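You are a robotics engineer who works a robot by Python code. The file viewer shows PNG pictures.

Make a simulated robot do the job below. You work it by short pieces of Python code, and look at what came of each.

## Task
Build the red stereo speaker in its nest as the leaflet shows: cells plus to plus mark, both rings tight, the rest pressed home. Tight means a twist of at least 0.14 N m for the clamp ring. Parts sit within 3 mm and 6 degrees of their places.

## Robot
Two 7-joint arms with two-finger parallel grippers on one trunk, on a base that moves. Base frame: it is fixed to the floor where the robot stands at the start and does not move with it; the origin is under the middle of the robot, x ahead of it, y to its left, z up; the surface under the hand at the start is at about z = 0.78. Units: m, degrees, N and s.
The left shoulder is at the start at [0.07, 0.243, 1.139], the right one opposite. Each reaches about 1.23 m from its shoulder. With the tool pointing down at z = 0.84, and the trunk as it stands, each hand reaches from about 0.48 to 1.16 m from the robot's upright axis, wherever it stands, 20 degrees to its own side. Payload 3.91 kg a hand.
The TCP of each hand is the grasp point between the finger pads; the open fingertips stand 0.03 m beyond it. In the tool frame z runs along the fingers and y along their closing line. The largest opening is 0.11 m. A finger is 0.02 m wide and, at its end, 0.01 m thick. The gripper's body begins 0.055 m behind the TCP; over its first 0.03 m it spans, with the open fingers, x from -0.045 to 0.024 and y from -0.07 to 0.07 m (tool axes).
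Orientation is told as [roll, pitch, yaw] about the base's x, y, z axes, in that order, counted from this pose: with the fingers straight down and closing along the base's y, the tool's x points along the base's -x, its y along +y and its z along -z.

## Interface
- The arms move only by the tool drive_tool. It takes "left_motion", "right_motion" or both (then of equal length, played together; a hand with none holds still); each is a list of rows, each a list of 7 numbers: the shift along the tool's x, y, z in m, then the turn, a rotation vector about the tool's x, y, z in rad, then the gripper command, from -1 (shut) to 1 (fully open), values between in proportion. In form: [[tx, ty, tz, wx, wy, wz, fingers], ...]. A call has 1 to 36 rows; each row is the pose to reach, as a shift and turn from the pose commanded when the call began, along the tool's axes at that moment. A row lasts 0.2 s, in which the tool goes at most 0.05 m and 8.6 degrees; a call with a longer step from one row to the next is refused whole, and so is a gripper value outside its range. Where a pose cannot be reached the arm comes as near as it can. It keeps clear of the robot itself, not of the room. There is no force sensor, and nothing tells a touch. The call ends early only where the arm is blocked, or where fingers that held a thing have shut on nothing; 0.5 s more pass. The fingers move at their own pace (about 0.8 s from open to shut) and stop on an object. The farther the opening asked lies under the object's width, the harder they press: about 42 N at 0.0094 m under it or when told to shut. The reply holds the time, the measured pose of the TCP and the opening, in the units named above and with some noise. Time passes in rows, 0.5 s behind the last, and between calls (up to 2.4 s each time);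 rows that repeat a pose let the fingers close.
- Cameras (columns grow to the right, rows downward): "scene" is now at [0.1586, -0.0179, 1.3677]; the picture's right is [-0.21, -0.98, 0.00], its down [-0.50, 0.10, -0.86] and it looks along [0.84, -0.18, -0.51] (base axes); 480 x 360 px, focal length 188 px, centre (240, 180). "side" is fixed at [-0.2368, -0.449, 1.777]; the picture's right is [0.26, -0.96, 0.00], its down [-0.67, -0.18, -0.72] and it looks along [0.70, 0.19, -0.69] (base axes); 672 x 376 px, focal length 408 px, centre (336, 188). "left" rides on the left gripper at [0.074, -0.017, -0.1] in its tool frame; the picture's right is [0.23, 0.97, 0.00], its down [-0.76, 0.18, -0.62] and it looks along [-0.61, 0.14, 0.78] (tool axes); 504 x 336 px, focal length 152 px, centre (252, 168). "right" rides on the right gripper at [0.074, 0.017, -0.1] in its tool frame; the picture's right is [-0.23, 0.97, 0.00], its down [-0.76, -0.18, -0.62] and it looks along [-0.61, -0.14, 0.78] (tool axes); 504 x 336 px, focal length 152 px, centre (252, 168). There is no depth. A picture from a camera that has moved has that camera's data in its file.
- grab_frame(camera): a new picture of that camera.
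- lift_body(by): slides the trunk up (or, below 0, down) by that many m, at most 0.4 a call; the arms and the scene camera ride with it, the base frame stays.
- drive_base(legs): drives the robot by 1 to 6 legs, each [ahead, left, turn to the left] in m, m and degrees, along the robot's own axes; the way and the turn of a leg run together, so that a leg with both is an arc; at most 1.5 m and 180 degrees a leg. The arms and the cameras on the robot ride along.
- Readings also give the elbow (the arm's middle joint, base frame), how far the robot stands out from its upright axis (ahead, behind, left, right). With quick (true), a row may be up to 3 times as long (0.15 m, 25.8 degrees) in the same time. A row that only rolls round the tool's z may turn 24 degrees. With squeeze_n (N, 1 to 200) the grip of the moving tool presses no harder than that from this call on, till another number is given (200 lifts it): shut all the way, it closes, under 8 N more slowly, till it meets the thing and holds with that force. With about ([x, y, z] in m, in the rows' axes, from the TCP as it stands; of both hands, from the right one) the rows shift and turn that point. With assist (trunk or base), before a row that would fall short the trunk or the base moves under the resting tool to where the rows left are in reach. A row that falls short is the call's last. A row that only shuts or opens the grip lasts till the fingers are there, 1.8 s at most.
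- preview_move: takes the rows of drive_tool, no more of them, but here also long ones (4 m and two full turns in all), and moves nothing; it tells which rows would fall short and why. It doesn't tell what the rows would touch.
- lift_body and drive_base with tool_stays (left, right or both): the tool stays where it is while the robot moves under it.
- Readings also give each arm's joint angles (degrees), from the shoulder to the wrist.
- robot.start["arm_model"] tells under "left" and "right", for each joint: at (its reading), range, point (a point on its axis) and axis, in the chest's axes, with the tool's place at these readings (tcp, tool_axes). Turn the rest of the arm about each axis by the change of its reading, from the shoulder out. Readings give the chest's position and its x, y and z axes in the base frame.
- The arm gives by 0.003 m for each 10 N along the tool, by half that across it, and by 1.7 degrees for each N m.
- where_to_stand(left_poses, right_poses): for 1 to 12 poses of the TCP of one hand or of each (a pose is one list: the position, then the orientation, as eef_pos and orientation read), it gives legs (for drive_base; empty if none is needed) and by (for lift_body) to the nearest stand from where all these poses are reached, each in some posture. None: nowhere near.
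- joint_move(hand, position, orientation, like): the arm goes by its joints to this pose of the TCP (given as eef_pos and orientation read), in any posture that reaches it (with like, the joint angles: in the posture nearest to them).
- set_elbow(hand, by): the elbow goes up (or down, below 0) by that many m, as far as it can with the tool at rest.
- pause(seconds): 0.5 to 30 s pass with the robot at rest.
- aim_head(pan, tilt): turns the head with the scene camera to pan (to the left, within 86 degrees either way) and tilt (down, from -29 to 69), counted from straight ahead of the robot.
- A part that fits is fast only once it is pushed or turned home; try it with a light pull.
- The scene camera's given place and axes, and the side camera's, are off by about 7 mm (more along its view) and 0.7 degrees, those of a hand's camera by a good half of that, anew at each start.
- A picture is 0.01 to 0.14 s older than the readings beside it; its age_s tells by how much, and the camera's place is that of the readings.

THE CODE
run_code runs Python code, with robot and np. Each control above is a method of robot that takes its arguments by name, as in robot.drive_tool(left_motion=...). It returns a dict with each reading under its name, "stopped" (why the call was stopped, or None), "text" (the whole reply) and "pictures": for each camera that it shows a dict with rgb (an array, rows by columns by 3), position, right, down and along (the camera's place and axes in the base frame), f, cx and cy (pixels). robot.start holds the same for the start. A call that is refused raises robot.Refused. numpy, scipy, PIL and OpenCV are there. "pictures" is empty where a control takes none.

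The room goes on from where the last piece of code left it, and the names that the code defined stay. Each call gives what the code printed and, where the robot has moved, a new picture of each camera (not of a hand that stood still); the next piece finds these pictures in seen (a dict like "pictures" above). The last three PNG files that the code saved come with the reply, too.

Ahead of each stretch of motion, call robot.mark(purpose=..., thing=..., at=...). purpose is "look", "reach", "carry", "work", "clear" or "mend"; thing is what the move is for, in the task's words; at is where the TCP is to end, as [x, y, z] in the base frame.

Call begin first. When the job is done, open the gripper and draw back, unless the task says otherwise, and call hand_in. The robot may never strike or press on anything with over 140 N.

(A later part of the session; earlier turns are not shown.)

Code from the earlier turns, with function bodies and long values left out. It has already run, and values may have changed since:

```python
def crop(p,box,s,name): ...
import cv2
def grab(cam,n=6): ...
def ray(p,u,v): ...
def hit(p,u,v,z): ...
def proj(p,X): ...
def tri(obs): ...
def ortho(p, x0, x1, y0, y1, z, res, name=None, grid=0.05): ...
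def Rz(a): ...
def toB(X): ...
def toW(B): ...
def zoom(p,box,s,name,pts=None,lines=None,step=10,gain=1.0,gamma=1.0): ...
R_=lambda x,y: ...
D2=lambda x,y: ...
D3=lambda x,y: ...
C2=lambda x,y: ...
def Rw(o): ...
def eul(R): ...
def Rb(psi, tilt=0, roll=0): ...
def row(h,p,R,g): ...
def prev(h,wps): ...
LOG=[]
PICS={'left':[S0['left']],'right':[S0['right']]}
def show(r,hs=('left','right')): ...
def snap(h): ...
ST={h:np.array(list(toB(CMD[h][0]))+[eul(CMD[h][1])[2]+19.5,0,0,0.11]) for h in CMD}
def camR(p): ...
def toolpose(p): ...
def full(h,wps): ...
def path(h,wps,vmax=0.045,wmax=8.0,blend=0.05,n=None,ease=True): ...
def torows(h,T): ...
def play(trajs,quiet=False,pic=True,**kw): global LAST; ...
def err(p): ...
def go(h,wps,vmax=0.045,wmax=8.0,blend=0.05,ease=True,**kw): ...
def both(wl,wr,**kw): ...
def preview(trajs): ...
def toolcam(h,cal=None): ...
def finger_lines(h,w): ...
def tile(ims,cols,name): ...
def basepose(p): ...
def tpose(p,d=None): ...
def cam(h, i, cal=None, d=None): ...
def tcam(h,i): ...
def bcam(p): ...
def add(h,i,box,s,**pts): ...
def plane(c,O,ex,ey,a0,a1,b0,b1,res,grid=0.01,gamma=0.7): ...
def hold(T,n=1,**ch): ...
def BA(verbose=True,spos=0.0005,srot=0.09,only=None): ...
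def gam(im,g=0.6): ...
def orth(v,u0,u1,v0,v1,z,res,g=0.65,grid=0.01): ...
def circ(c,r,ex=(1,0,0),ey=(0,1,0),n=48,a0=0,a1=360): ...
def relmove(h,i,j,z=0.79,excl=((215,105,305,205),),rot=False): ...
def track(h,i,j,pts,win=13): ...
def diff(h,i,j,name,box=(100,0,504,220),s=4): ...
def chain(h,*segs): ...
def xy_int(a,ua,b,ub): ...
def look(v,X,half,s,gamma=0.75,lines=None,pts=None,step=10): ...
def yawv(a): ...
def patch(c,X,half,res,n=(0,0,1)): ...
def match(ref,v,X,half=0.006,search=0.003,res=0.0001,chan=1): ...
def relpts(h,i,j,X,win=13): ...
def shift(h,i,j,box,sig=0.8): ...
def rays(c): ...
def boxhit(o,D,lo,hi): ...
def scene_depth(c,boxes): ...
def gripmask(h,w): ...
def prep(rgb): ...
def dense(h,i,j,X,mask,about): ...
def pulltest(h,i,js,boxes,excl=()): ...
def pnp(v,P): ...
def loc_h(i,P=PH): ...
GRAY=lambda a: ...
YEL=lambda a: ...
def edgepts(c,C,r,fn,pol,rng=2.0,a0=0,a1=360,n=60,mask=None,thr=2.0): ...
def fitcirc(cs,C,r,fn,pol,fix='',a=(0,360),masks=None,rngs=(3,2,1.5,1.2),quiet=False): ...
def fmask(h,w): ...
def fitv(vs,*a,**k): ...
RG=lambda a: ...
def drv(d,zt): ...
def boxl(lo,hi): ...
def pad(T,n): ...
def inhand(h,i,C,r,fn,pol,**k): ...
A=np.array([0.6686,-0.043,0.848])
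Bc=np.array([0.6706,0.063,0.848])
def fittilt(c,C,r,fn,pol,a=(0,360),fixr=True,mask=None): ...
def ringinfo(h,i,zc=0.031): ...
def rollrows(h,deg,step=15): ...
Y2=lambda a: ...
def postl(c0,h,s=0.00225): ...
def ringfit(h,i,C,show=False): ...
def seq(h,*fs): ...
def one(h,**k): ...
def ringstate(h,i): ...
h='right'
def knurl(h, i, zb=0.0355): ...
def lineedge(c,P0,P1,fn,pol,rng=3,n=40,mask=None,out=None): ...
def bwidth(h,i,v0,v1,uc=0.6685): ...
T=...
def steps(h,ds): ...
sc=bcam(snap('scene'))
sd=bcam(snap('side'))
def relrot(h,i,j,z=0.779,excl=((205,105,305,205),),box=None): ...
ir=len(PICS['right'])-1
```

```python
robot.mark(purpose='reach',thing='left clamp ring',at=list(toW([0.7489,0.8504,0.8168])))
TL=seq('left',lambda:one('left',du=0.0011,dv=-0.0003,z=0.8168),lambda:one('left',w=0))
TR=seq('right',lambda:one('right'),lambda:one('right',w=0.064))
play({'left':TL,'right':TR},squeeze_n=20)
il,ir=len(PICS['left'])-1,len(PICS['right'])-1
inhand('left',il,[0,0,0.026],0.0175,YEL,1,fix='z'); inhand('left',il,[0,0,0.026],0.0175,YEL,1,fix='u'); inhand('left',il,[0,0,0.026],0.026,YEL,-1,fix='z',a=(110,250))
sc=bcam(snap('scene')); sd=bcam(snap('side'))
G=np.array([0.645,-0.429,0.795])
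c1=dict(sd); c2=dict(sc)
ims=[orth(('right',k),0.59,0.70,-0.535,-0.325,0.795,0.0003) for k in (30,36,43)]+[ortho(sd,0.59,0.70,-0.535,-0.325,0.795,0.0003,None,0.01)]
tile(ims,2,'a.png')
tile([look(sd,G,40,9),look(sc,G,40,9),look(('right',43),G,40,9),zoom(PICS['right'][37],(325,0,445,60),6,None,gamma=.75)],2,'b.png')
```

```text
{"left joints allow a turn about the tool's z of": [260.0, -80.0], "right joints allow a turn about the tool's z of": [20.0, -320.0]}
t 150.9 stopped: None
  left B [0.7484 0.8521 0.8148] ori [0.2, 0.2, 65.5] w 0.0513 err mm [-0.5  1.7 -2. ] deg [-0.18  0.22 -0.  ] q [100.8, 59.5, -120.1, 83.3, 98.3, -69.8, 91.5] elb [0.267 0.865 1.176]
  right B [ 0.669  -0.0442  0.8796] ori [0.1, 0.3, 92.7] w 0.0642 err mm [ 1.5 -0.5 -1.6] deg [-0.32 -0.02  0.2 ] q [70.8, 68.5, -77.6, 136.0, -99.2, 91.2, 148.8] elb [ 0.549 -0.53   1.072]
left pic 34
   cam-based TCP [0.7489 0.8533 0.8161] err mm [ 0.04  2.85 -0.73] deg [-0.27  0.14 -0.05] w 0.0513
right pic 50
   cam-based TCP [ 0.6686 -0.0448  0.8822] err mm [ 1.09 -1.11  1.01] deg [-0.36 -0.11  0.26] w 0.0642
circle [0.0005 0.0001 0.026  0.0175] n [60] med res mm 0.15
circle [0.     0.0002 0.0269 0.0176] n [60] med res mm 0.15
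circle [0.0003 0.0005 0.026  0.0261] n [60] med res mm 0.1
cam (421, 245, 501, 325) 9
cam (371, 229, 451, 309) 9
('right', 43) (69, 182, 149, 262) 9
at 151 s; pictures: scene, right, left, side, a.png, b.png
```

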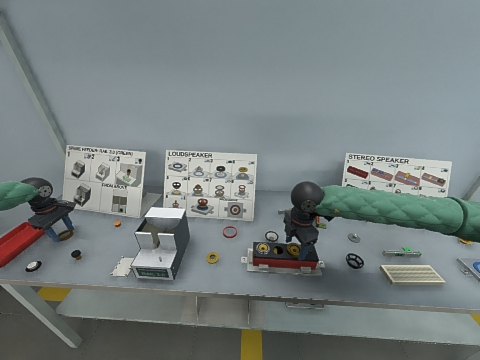

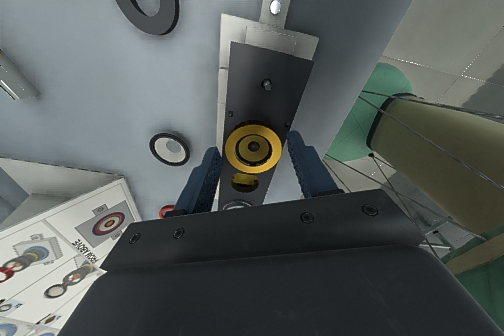

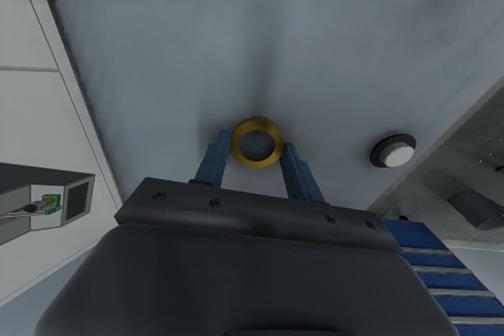

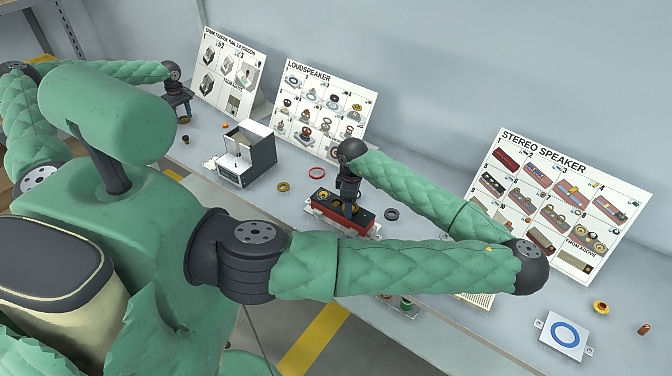

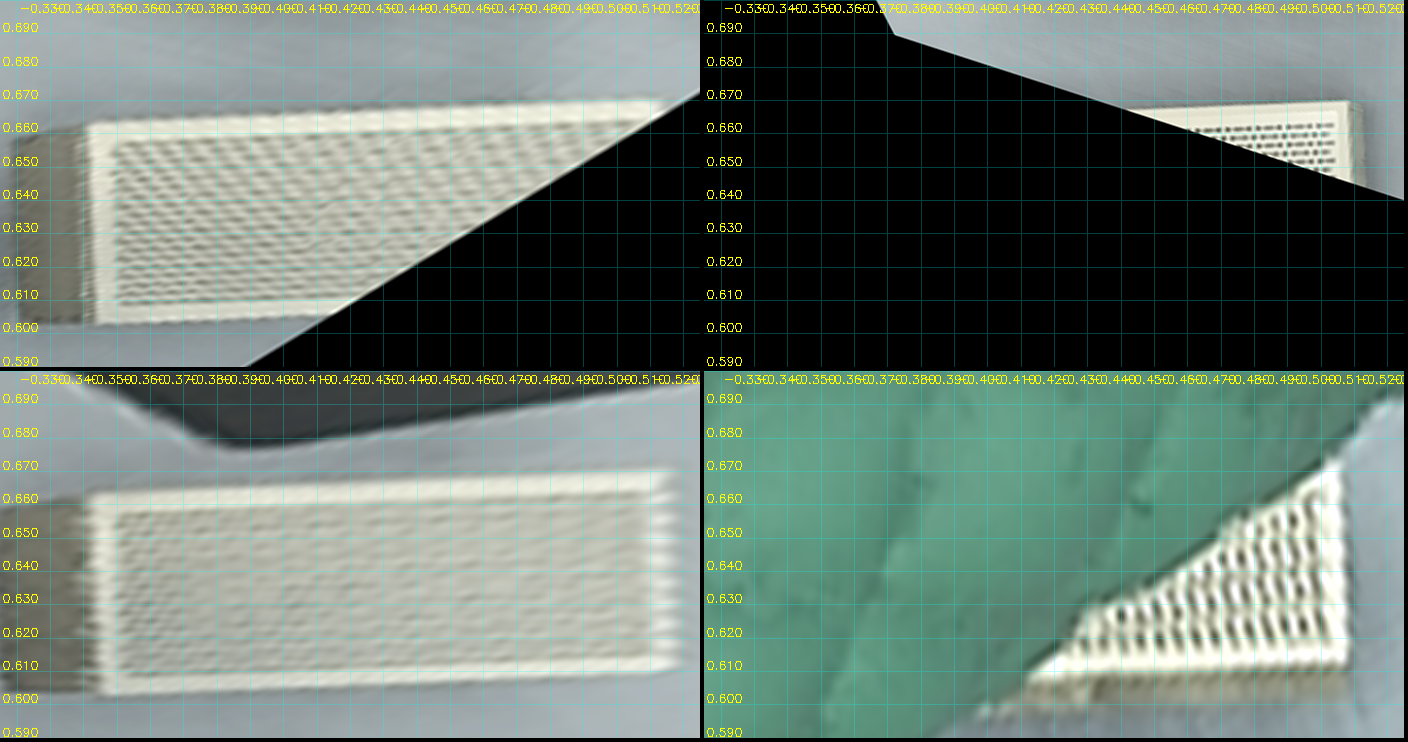

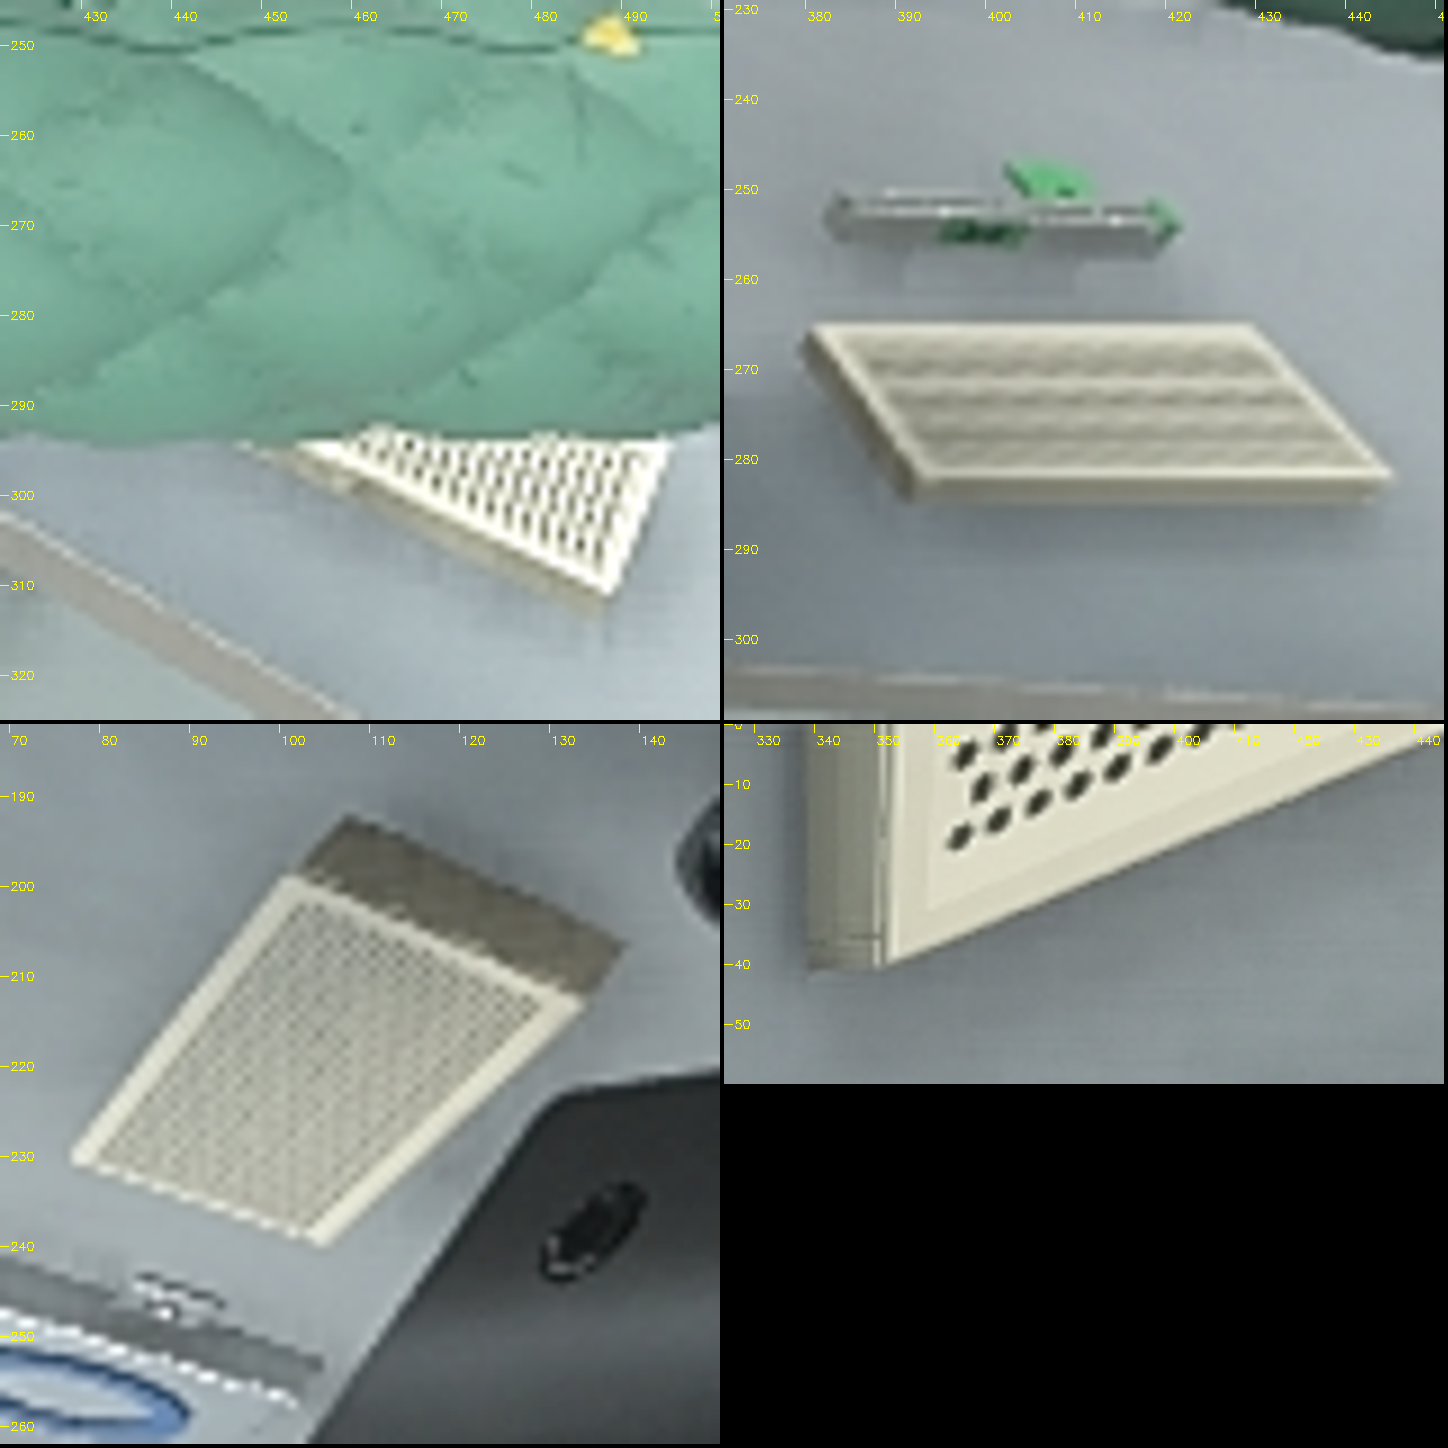

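```python
am=robot.start['arm_model']
for hh in ('left','right'):
    j=am[hh]['joints'] if 'joints' in am[hh] else am[hh]
    print(hh,[x['range'] for x in j] if isinstance(j,list) else j)
for ps in (-268,-271.3):
    T=path('right',[dict(z=0.93),dict(u=0.669,v=0.0098,psi=ps),dict(z=0.87)])
    preview({'right':T})
```

```text
left {'at': [80.4, 61.11, -56.3, 103.82, 91.07, -115.31, 41.51], 'range': [[-66.0, 170.0], [-23.0, 147.0], [-147.0, 147.0], [2.0, 144.0], [-164.0, 164.0], [-115.0, 115.0], [-172.0, 172.0]], 'point': [[0.0589, 0.1539, 0.0016], [0.0588, 0.2405, 0.0018], [0.1362, 0.3826, -0.0103], [0.3468, 0.6992, -0.0224], [0.478, 0.6313, 0.0487], [0.7052, 0.4276, 0.1975], [0.7062, 0.4277, 0.1425]], 'axis': [[0.0, -1.0, -0.0017], [0.1571, -0.0017, 0.9876], [-0.4771, -0.8757, 0.0744], [0.3491, -0.2665, -0.8984], [-0.6693, 0.6001, -0.4381], [-0.6623, -0.7491, -0.0143], [-0.0182, -0.003, 0.9998]], 'slides': [False, False, False, False, False, False, False], 'tcp': [0.7087, 0.4281, 0.0075], 'tool_axes': [[-0.9998, -0.0004, -0.0182], [-0.0004, 1.0, 0.003], [0.0182, 0.003, -0.9998]]}
right {'at': [91.12, 38.2, -72.51, 101.68, -85.77, 107.36, -115.8], 'range': [[-66.0, 170.0], [-23.0, 147.0], [-147.0, 147.0], [2.0, 144.0], [-164.0, 164.0], [-115.0, 115.0], [-172.0, 172.0]], 'point': [[0.0589, -0.1579, 0.0011], [0.0589, -0.2445, 0.0009], [0.1863, -0.3448, 0.0045], [0.5052, -0.5511, 0.0246], [0.6036, -0.4308, 0.077], [0.7427, -0.1393, 0.1816], [0.7437, -0.1392, 0.1266]], 'axis': [[0.0, -1.0, -0.0017], [0.0293, 0.0017, -0.9996], [0.7856, -0.6184, 0.022], [-0.2137, -0.2378, 0.9475], [0.4097, 0.8587, 0.308], [-0.9002, 0.4352, -0.0159], [0.0187, 0.0021, -0.9998]], 'slides': [False, False, False, False, False, False, False], 'tcp': [0.7462, -0.1389, -0.0084], 'tool_axes': [[-0.9998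, 0.0, -0.0187], [-0.0001, 1.0, 0.0021], [0.0187, 0.0021, -0.9998]]}
rows 7 every row is in reach
rows 7 every row is in reach
at 151 s; pictures: scene, side
```

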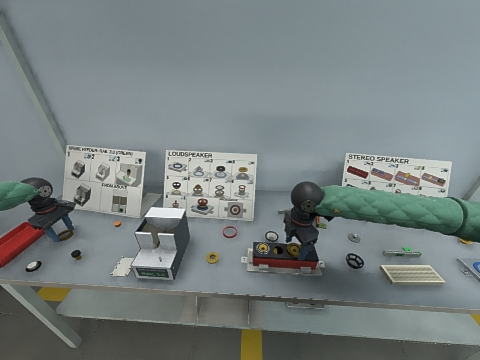

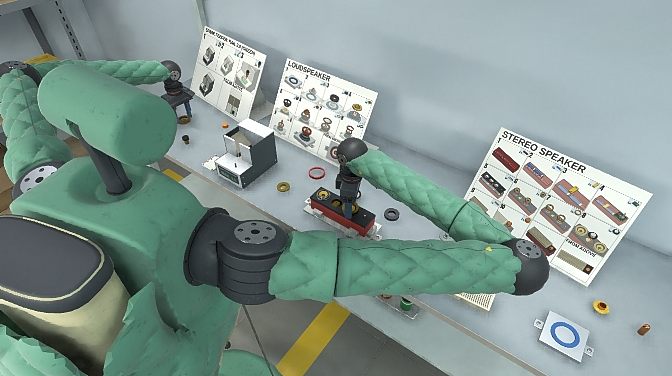

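```python
for ps in (-276,-282,-290):
    T=path('right',[dict(z=0.93),dict(u=0.669,v=0.0098,psi=ps),dict(z=0.87)])
    preview({'right':T})
wr=[dict(z=0.935),dict(u=0.64,v=-0.38,z=0.93,psi=-264,w=0.078),dict(u=0.636,v=-0.4367,z=0.865,psi=-267.6)]
wl=[dict(z=0.89),dict(u=0.72,v=0.60,z=1.0),dict(u=0.69,v=0.26,z=1.0,psi=82),dict(u=0.673,v=0.085,z=0.935,psi=80),dict(u=0.671,v=0.0618,z=0.901)]
T=both(wl,wr)
TRr=path('right',wr,vmax=0.035); T['right']=pad(TRr,len(T['left']))
print(robot.preview_move(**{h+'_motion':torows(h,t) for h,t in T.items()})['text'],len(T['left']),len(TRr))
print(T['left'][:,:3].round(3))
```

```text
rows 8 right hand would fall short: row 6, 7, 8 (row 6: joint 6, 7 at its end (1 is at the shoulder); short by 0.016 m and 5.0 degrees; another posture of the arm reaches the last pose; with assist the robot looks for a place from which the rows are in reach)
rows 8 right hand would fall short: row 5, 6, 7, 8 (row 5: joint 6, 7 at its end (1 is at the shoulder); short by 0.004 m and 2.0 degrees; another posture of the arm reaches the last pose; with assist the robot looks for a place from which the rows are in reach)
rows 9 right hand would fall short: row 6, 7, 8, 9 (row 6: joint 6, 7 at its end (1 is at the shoulder); short by 0.013 m and 9.0 degrees; another posture of the arm reaches the last pose; with assist the robot looks for a place from which the rows are in reach)
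every row is in reach 23 16
[[0.749 0.85  0.832]
 [0.749 0.85  0.862]
 [0.746 0.827 0.897]
 [0.742 0.79  0.917]
 [0.737 0.751 0.934]
 [0.733 0.712 0.951]
 [0.728 0.673 0.968]
 [0.724 0.633 0.985]
 [0.72  0.592 0.996]
 [0.716 0.55  1.   ]
 [0.712 0.507 1.   ]
 [0.708 0.464 1.   ]
 [0.704 0.422 1.   ]
 [0.7   0.379 1.   ]
 [0.697 0.336 1.   ]
 [0.693 0.294 1.   ]
 [0.689 0.251 0.994]
 [0.685 0.21  0.982]
 [0.681 0.17  0.967]
 [0.677 0.13  0.952]
 [0.674 0.092 0.934]
 [0.672 0.07  0.913]
 [0.671 0.062 0.901]]
at 151 s; pictures: scene, side
```

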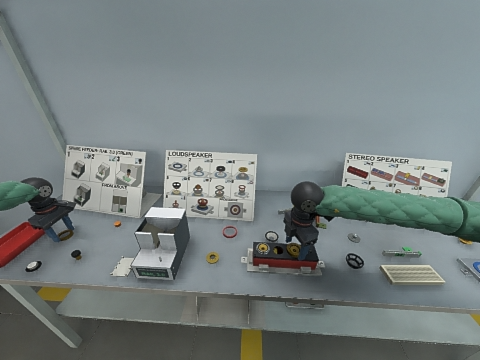

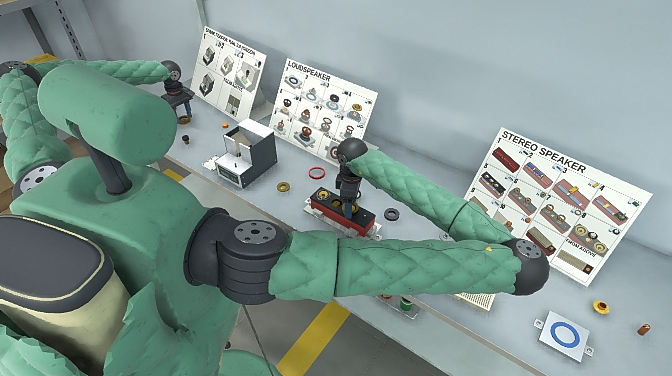

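```python
wr=[dict(z=0.925,psi=-238),dict(u=0.64,v=-0.39,z=0.925,psi=-105,w=0.078),dict(u=0.636,v=-0.4367,z=0.865,psi=-87.6)]
T=both(wl,wr)
print(T['right'][:4].round(3))
r=robot.preview_move(**{h+'_motion':torows(h,t) for h,t in T.items()}); print(r['text'],len(T['left']))
if 'every row' in r['text']:
    robot.mark(purpose='carry',thing='left clamp ring',at=list(toW([0.671,0.0618,0.901])))
    play(T)
    il,ir=len(PICS['left'])-1,len(PICS['right'])-1
    tile([zoom(PICS['left'][il],(190,0,340,190),5,None,gamma=.65),zoom(PICS['right'][ir],(170,0,330,210),4.5,None,gamma=.9)],2,'h.png')
```

```text
[[   0.668   -0.044    0.893 -245.339    0.       0.       0.064]
 [   0.667   -0.046    0.912 -240.018    0.       0.       0.064]
 [   0.666   -0.061    0.921 -232.416    0.       0.       0.065]
 [   0.665   -0.078    0.924 -224.814    0.       0.       0.065]]
every row is in reach 23
{"left joints allow a turn about the tool's z of": [330.0, -10.0], "right joints allow a turn about the tool's z of": [230.0, -110.0]}
t 156.7 stopped: None
  left B [0.6701 0.0645 0.9008] ori [0.1, 0.0, 60.5] w 0.0513 err mm [-0.9  2.7 -0.2] deg [0.02 0.1  0.  ] q [106.5, 8.0, -110.3, 112.0, 98.9, -67.6, 164.9] elb [0.582 0.525 1.278]
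  right B [ 0.6362 -0.4362  0.8647] ori [-0.2, 0.0, -107.1] w 0.0762 err mm [ 0.2  0.5 -0.3] deg [-0.01  0.2   0.  ] q [69.4, 110.4, -84.7, 126.9, -93.1, 74.4, -60.7] elb [ 0.2   -0.654  1.196]
left pic 35
   cam-based TCP [0.671  0.0645 0.9007] err mm [-0.04  2.71 -0.33] deg [-0.03  0.04 -0.04] w 0.0513
right pic 51
   cam-based TCP [ 0.6364 -0.4367  0.8659] err mm [0.35 0.04 0.89] deg [-0.03  0.18 -0.07] w 0.0762
at 157 s; pictures: scene, right, left, side, h.png
```

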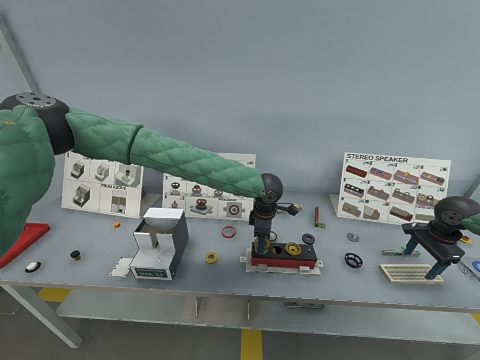

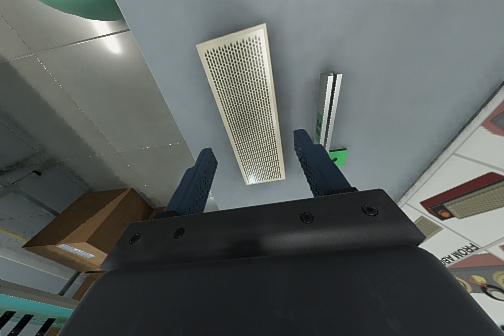

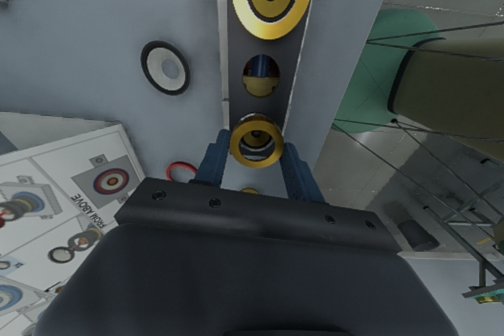

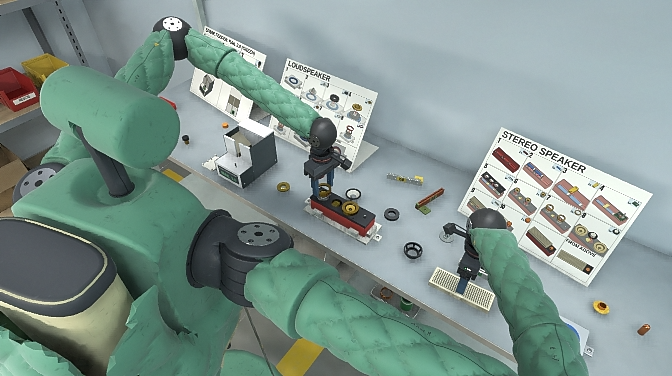

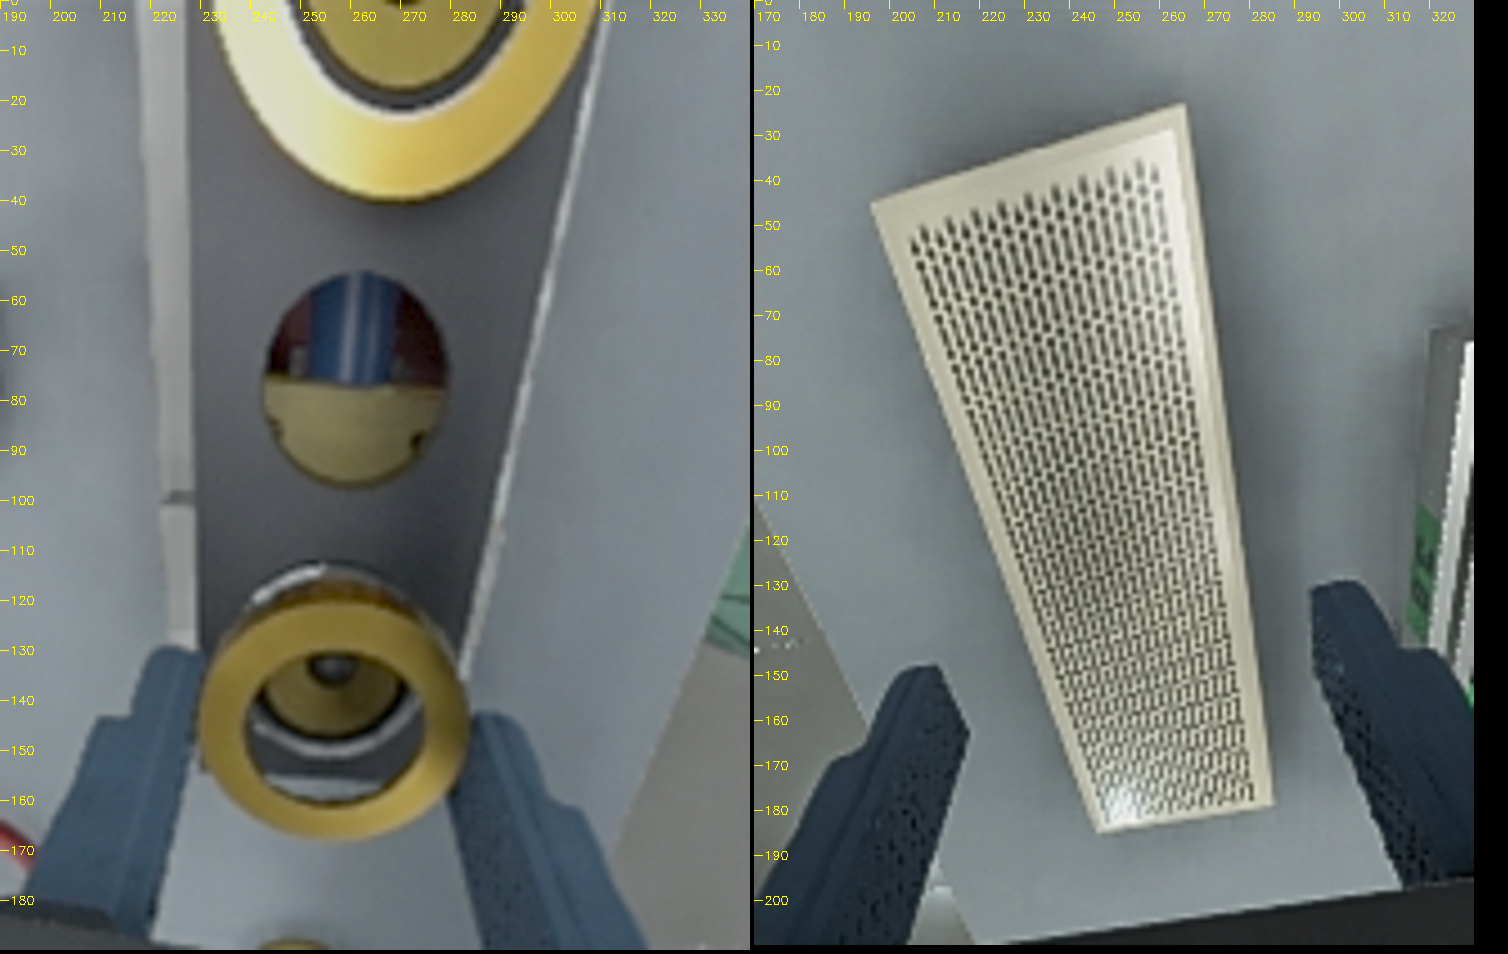

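```python
v=[('left',35)]
x,R=tpose(PICS['left'][35]); print('tcp',x)
inhand('left',35,[0,0,0.026],0.026,Y2,-1,fix='z',a=(110,250))
y,_=ringfit('left',35,x+R@[0,0,0.026]); print('ring in tool',(R.T@(y[:3]-x)*1000).round(2))
m=fitv(v,[0.6696,0.0105,0.8438],0.0173,GRAY,0,fix='z')
m2=fitv(v,[0.6696,0.0105,0.8438],0.0173,GRAY,0,fix='r')
fitv(v,[0.6705,0.063,0.8525],0.0143,RG,-1,fix='zr',a=(20,160),rngs=(3,2,1.5,1.2))
fitv(v,[0.6705,0.063,0.848],0.0215,GRAY,2,fix='zr',a=(260,325),rngs=(2,1.5,1.2))
fitv(v,[0.668,-0.043,0.8563],0.0259,Y2,-1,fix='zr',a=(0,180),rngs=(4,2,1.5,1.2))
fitv(v,[0.668,-0.043,0.8563],0.0259,Y2,-1,fix='r',a=(0,180),rngs=(4,2,1.5,1.2))
bwidth('left',35,-0.02,0.04)
print('grille')
c=cam('right',51)
for z in (0.793,0.795,0.797):
    Q=np.array([hit(c,*q,z) for q in [(196,45),(265.7,23),(285.3,179),(246,185)]])
    print(z,Q.mean(0).round(4),[np.linalg.norm(Q[i]-Q[(i+1)%4]).round(4) for i in range(4)],np.degrees(np.arctan2(*((Q[2]+Q[3]-Q[0]-Q[1])[:2]*[1,-1]))).round(2))
print(tpose(PICS['right'][51])[0]); print('rail',hit(c,316,130,0.78),hit(c,320,73,0.78))
```

```text
tcp [0.6705 0.0645 0.9007]
circle [-0.0005  0.0014  0.026   0.0253] n [56] med res mm 0.11
left 35 ring [0.67   0.0654 0.8726] tilt [ 2.8 -2.9] res 0.17 71 37
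ring in tool [-0.79  0.56 28.13]
circle [0.6696 0.0098 0.8438 0.0162] n [56] med res mm 0.1
circle [0.6689 0.0113 0.8329 0.0173] n [56] med res mm 0.1
circle [0.6702 0.0631 0.8525 0.0143] n [60] med res mm 0.11
circle [0.6714 0.064  0.848  0.0215] n [60] med res mm 0.1
circle [ 0.6681 -0.0415  0.8563  0.0259] n [48] med res mm 0.03
circle [ 0.6682 -0.0415  0.8574  0.0259] n [48] med res mm 0.05
left 35 width 59.37 baffle below tcp 58.62 yaw [1.09 1.41] centre 0.6692
grille
0.793 [ 0.6357 -0.4372  0.793 ] [np.float64(0.0604), np.float64(0.1731), np.float64(0.0603), np.float64(0.1726)] 2.31
0.795 [ 0.6359 -0.4363  0.795 ] [np.float64(0.0597), np.float64(0.171), np.float64(0.0596), np.float64(0.1706)] 2.31
0.797 [ 0.636  -0.4354  0.797 ] [np.float64(0.059), np.float64(0.169), np.float64(0.0588), np.float64(0.1685)] 2.31
[ 0.6363 -0.4364  0.8653]
rail [ 0.7128 -0.4574  0.78  ] [ 0.7123 -0.395   0.78  ]
at 157 s; pictures: none, as the robot has not moved
```

```python
p=snap('left'); err(p); i=len(PICS['left'])-1
print(shift('left',35,i,(235,45,290,105)),shift('left',34,35,(240,158,275,172)))
def avgsnap(h,n=6):
    ps=[robot.grab_frame(camera=h)['pictures'][h] for _ in range(n)]
    p=dict(ps[-1]); p['rgb']=np.mean([q['rgb'].astype(float) for q in ps],0).round().astype(np.uint8); return p
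rl=[x+circ([0.0004,0.0002,z],r)@R.T for z,r in ((0.0263,.0259),(0.0263,.0176))]
Bn=np.array([0.6704,0.0640])
tile([look(('left',35),Bc+[0,0,.015],36,10,gamma=.6,lines=rl+[circ([*Bn,0.848],.0215,a0=220,a1=330),circ([*Bn,0.8533],.0195,a0=10,a1=170),circ([*Bn,0.852],.0143,a0=10,a1=170)]),look(('left',35),[0.6692,0.011,0.8438],36,10,gamma=.6,lines=[circ([0.6692,0.011,0.8438],.0173)])],2,'a.png')
print([ (l['time_s'],toB(l['left_eef_pos']).round(4)) for l in LOG[-3:]])
```

```text
left pic 36
   cam-based TCP [0.671  0.0645 0.9007] err mm [-0.04  2.71 -0.33] deg [-0.03  0.04 -0.04] w 0.0513
[-0.  0.] [0.01 0.35]
('left', 35) (220, 103, 292, 175) 10
('left', 35) (225, 42, 297, 114) 10
[(148.6, array([0.7473, 0.8522, 0.811 ])), (150.9, array([0.7484, 0.8521, 0.8148])), (156.7, array([0.6701, 0.0645, 0.9008]))]
at 157 s; pictures: a.png
```

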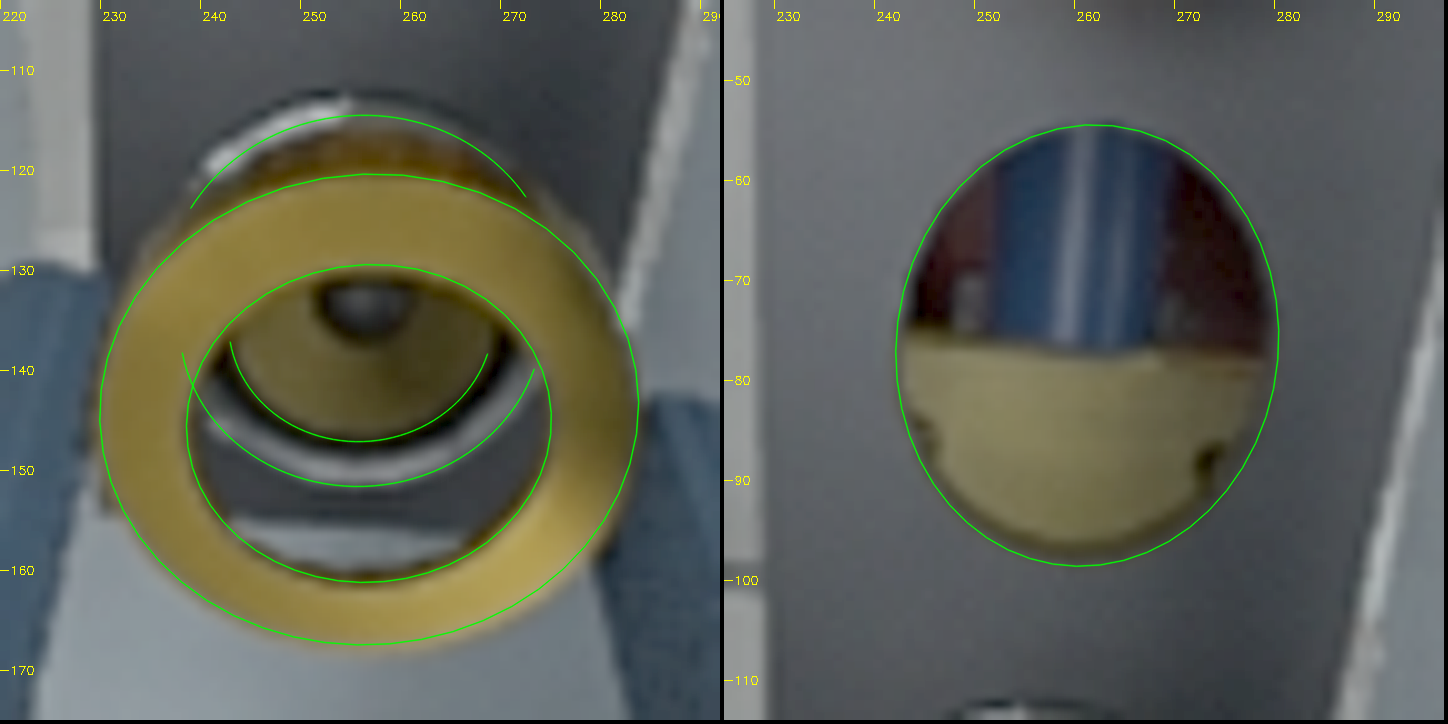

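```python
robot.mark(purpose='carry',thing='left clamp ring',at=list(toW([0.671,0.0622,0.889])))
TR=path('right',[dict(u=0.6356,v=-0.4366,z=0.815,psi=-87.65,w=0.076)],vmax=0.02)
TL=path('left',[dict(u=0.671,v=0.0622,z=0.889)],n=len(TR))
play({'left':TL,'right':TR})
il,ir=len(PICS['left'])-1,len(PICS['right'])-1
v=[('left',il)]; x,R=tpose(PICS['left'][il]); print('tcp',x,'ring',x+R@[0.0002,0.0002,0.0263])
fitv(v,[0.6705,0.063,0.852],0.0143,RG,-1,fix='zr',a=(20,160),rngs=(3,2,1.5,1.2))
fitv(v,[0.6705,0.063,0.847],0.0058,RG,1,fix='zr',rngs=(3,2,1.5,1.2))
fitv(v,[0.668,-0.043,0.8563],0.0259,Y2,-1,fix='r',a=(0,180),rngs=(4,2,1.5,1.2))
bwidth('left',il,-0.02,0.04)
rl=[x+circ([0.0002,0.0002,z],r)@R.T for z,r in ((0.0263,.0259),(0.0263,.0176))]
tile([look(('left',il),Bc+[0,0,.012],36,10,gamma=.6,lines=rl+[circ([*Bn,0.8533],.0195,a0=10,a1=170),circ([*Bn,0.852],.0143,a0=10,a1=170)]),look(('left',il),[0.6692,0.011,0.8438],36,10,gamma=.6,lines=[circ([0.6692,0.011,0.8438],.0173)])],2,'a.png')
```

```text
{"left joints allow a turn about the tool's z of": [330.0, -10.0], "right joints allow a turn about the tool's z of": [230.0, -110.0]}
t 158.1 stopped: None
  left B [0.6697 0.0621 0.8878] ori [0.1, 0.0, 60.5] w 0.0513 err mm [-1.3 -0.1 -1.2] deg [0.02 0.1  0.  ] q [105.6, 7.8, -111.0, 111.9, 97.7, -67.0, 165.4] elb [0.586 0.525 1.27 ]
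  right B [ 0.6366 -0.4353  0.8137] ori [-0.3, 0.0, -107.1] w 0.0762 err mm [ 1.   1.3 -1.3] deg [-0.01  0.3   0.05] q [67.9, 108.5, -89.5, 125.6, -96.8, 69.3, -59.5] elb [ 0.22  -0.651  1.188]
left pic 37
   cam-based TCP [0.6701 0.0646 0.8882] err mm [-0.93  2.4  -0.76] deg [ 0.1   0.15 -0.03] w 0.0513
right pic 52
   cam-based TCP [ 0.6367 -0.4369  0.8145] err mm [ 1.1  -0.32 -0.51] deg [ 0.06  0.29 -0.05] w 0.0762
tcp [0.6699 0.0633 0.888 ] ring [0.6696 0.0632 0.8617]
circle [0.6698 0.0629 0.852  0.0143] n [60] med res mm 0.1
circle [0.6695 0.0626 0.847  0.0058] n [60] med res mm 0.11
circle [ 0.6679 -0.0426  0.8574  0.0259] n [44] med res mm 0.05
left 37 width 59.58 baffle below tcp 45.22 yaw [1.23 1.35] centre 0.669
('left', 37) (219, 109, 291, 181) 10
('left', 37) (225, 46, 297, 118) 10
at 158 s; pictures: scene, right, left, side, a.png
```

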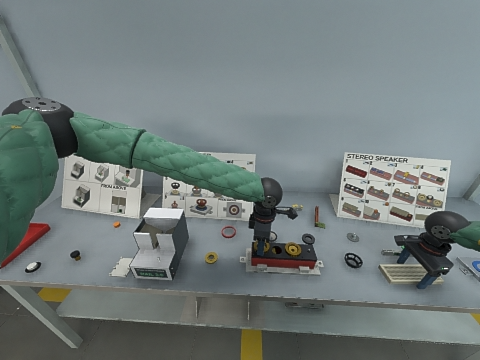

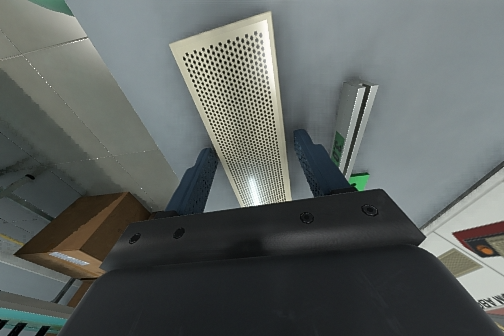

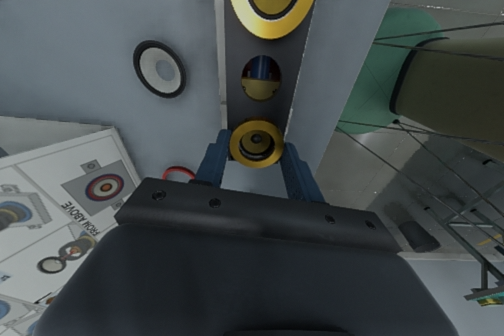

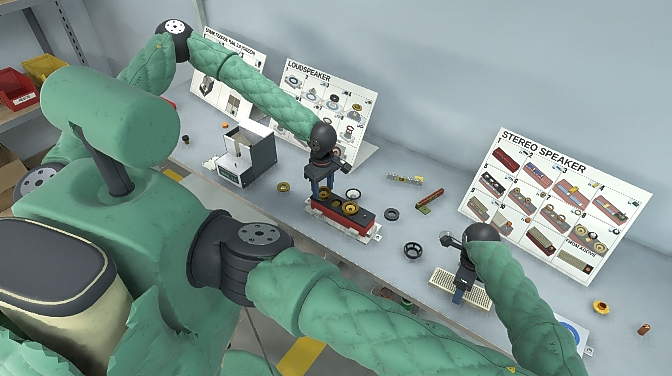

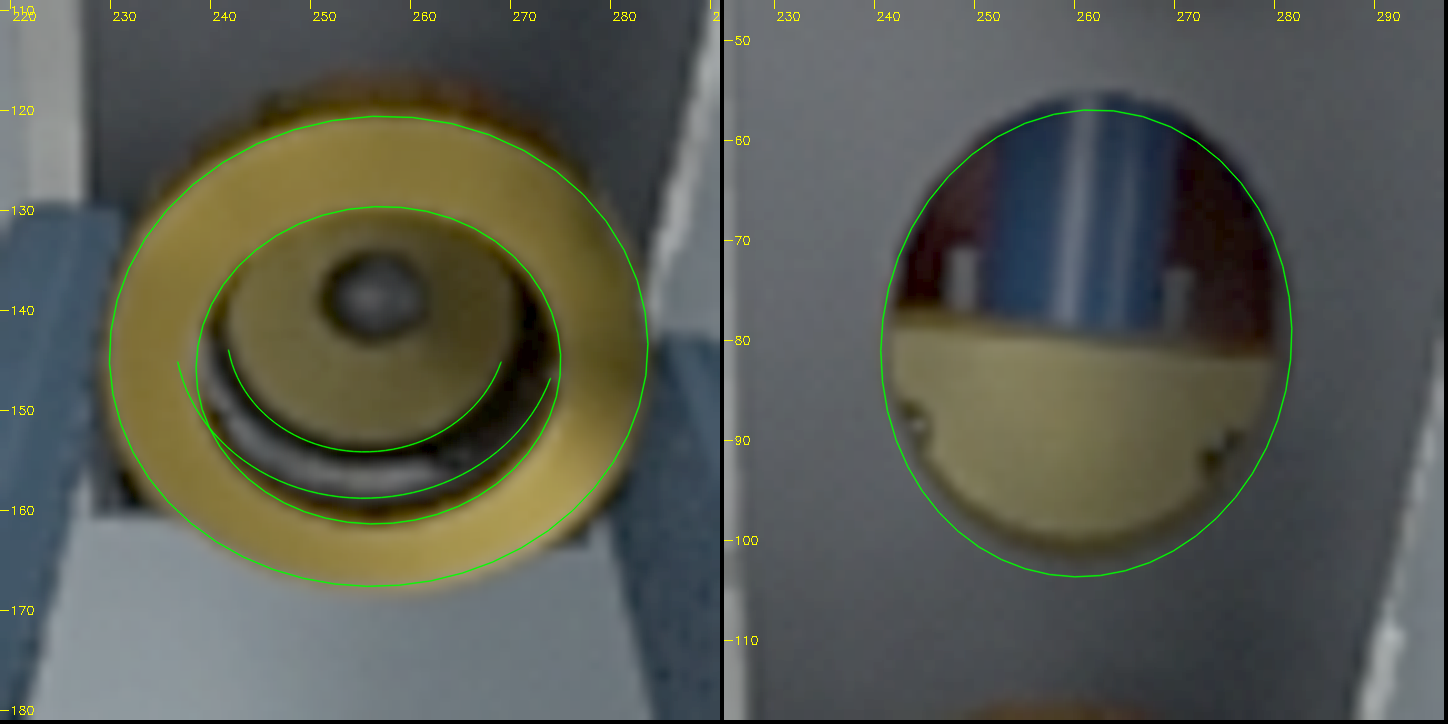

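```python
h='left'
robot.mark(purpose='work',thing='left clamp ring',at=list(toW([0.6716,0.0618,0.884])))
T=seq(h,lambda:one(h,u=0.6716,v=0.0618,z=0.888),lambda:one(h,z=0.886),lambda:one(h,z=0.8835))
play({h:T}); il=len(PICS['left'])-1; ringstate('left',il); bwidth('left',il,-0.02,0.03)
print(shift('left',il-1,il,(240,160,275,172)),shift('left',il-1,il,(240,116,275,128)))
tile([zoom(PICS['left'][k],(220,108,292,180),10,None,gamma=.6) for k in (il-1,il)],2,'a.png')
```

```text
{"left joints allow a turn about the tool's z of": [330.0, -30.0]}
t 159.0 stopped: None
  left B [0.6706 0.0634 0.8828] ori [0.2, 0.0, 60.5] w 0.0513 err mm [-1.   1.6 -0.7] deg [0.03 0.2  0.  ] q [105.3, 7.6, -111.2, 111.8, 97.4, -66.9, 165.4] elb [0.589 0.521 1.268]
left pic 38
   cam-based TCP [0.6711 0.0639 0.8833] err mm [-0.53  2.07 -0.17] deg [ 0.02 -0.03  0.  ] w 0.0513
left 38 ring [0.6708 0.0627 0.8589] tilt [0.2 0.7] res 0.14 80 40
   psi 80.0 ring in tool [ 0.9  -0.21 24.16] ring-cone 6.81 ring-cap 11.89
left 38 width 59.56 baffle below tcp 40.32 yaw [1.33 1.47] centre 0.6693
[-0.54  0.27] [0.05 0.36]
at 159 s; pictures: scene, left, side, a.png
```

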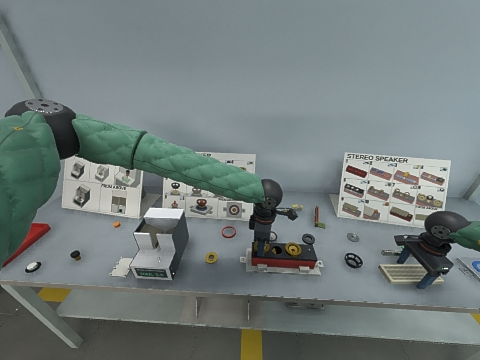

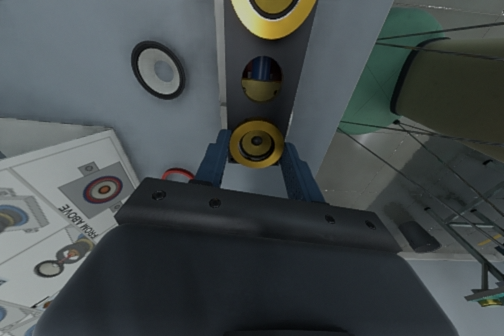

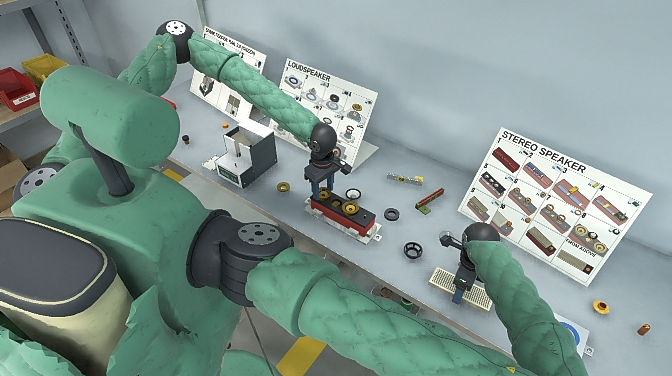

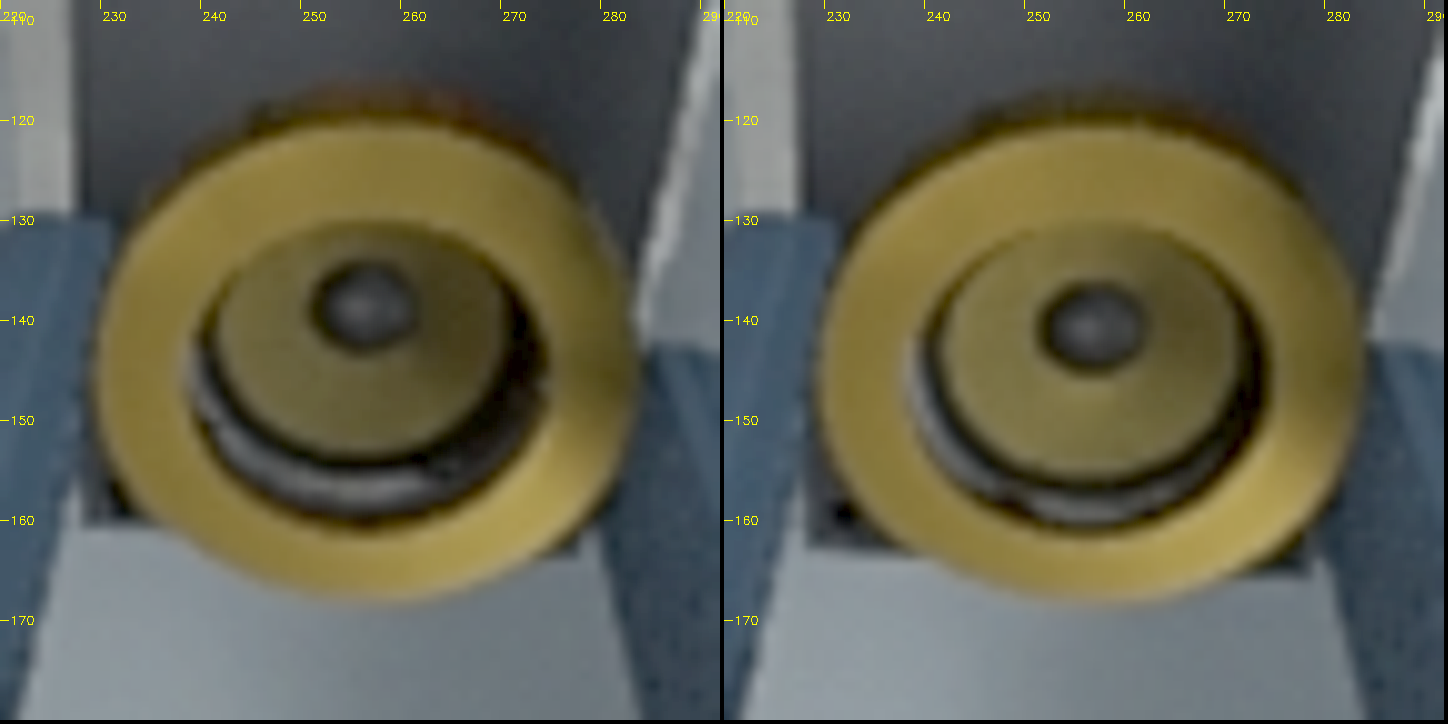

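```python
robot.mark(purpose='work',thing='left clamp ring',at=list(toW([0.6716,0.0618,0.8824])))
T=seq(h,lambda:one(h,z=0.8824,dpsi=-5),lambda:rollrows(h,-323,20))
play({h:T}); il=len(PICS['left'])-1; ringstate('left',il); bwidth('left',il,-0.02,0.03)
tile([zoom(PICS['left'][k],(220,108,292,180),10,None,gamma=.6) for k in (il-1,il)],2,'a.png')
```

```text
{"left joints allow a turn about the tool's z of": [10.0, -360.0]}
t 163.5 stopped: None
  left B [0.671  0.0633 0.8827] ori [0.2, -0.1, 92.2] w 0.0513 err mm [-0.6  1.5  0.3] deg [ 0.02  0.22 -0.3 ] q [97.4, 10.1, -103.7, 111.6, 92.2, -75.7, -162.4] elb [0.593 0.547 1.197]
left pic 39
   cam-based TCP [0.671  0.0623 0.8823] err mm [-0.56  0.49 -0.12] deg [-0.06  0.2  -0.32] w 0.0513
left 39 ring [0.6708 0.0625 0.8571] tilt [-0.5 -1.7] res 0.12 82 40
   psi -248.0 ring in tool [ 0.21  0.28 25.4 ] ring-cone 4.98 ring-cap 9.97
left 39 width 60.46 baffle below tcp 37.65 yaw [0.15 1.4 ] centre 0.6698
at 163 s; pictures: scene, left, side, a.png
```

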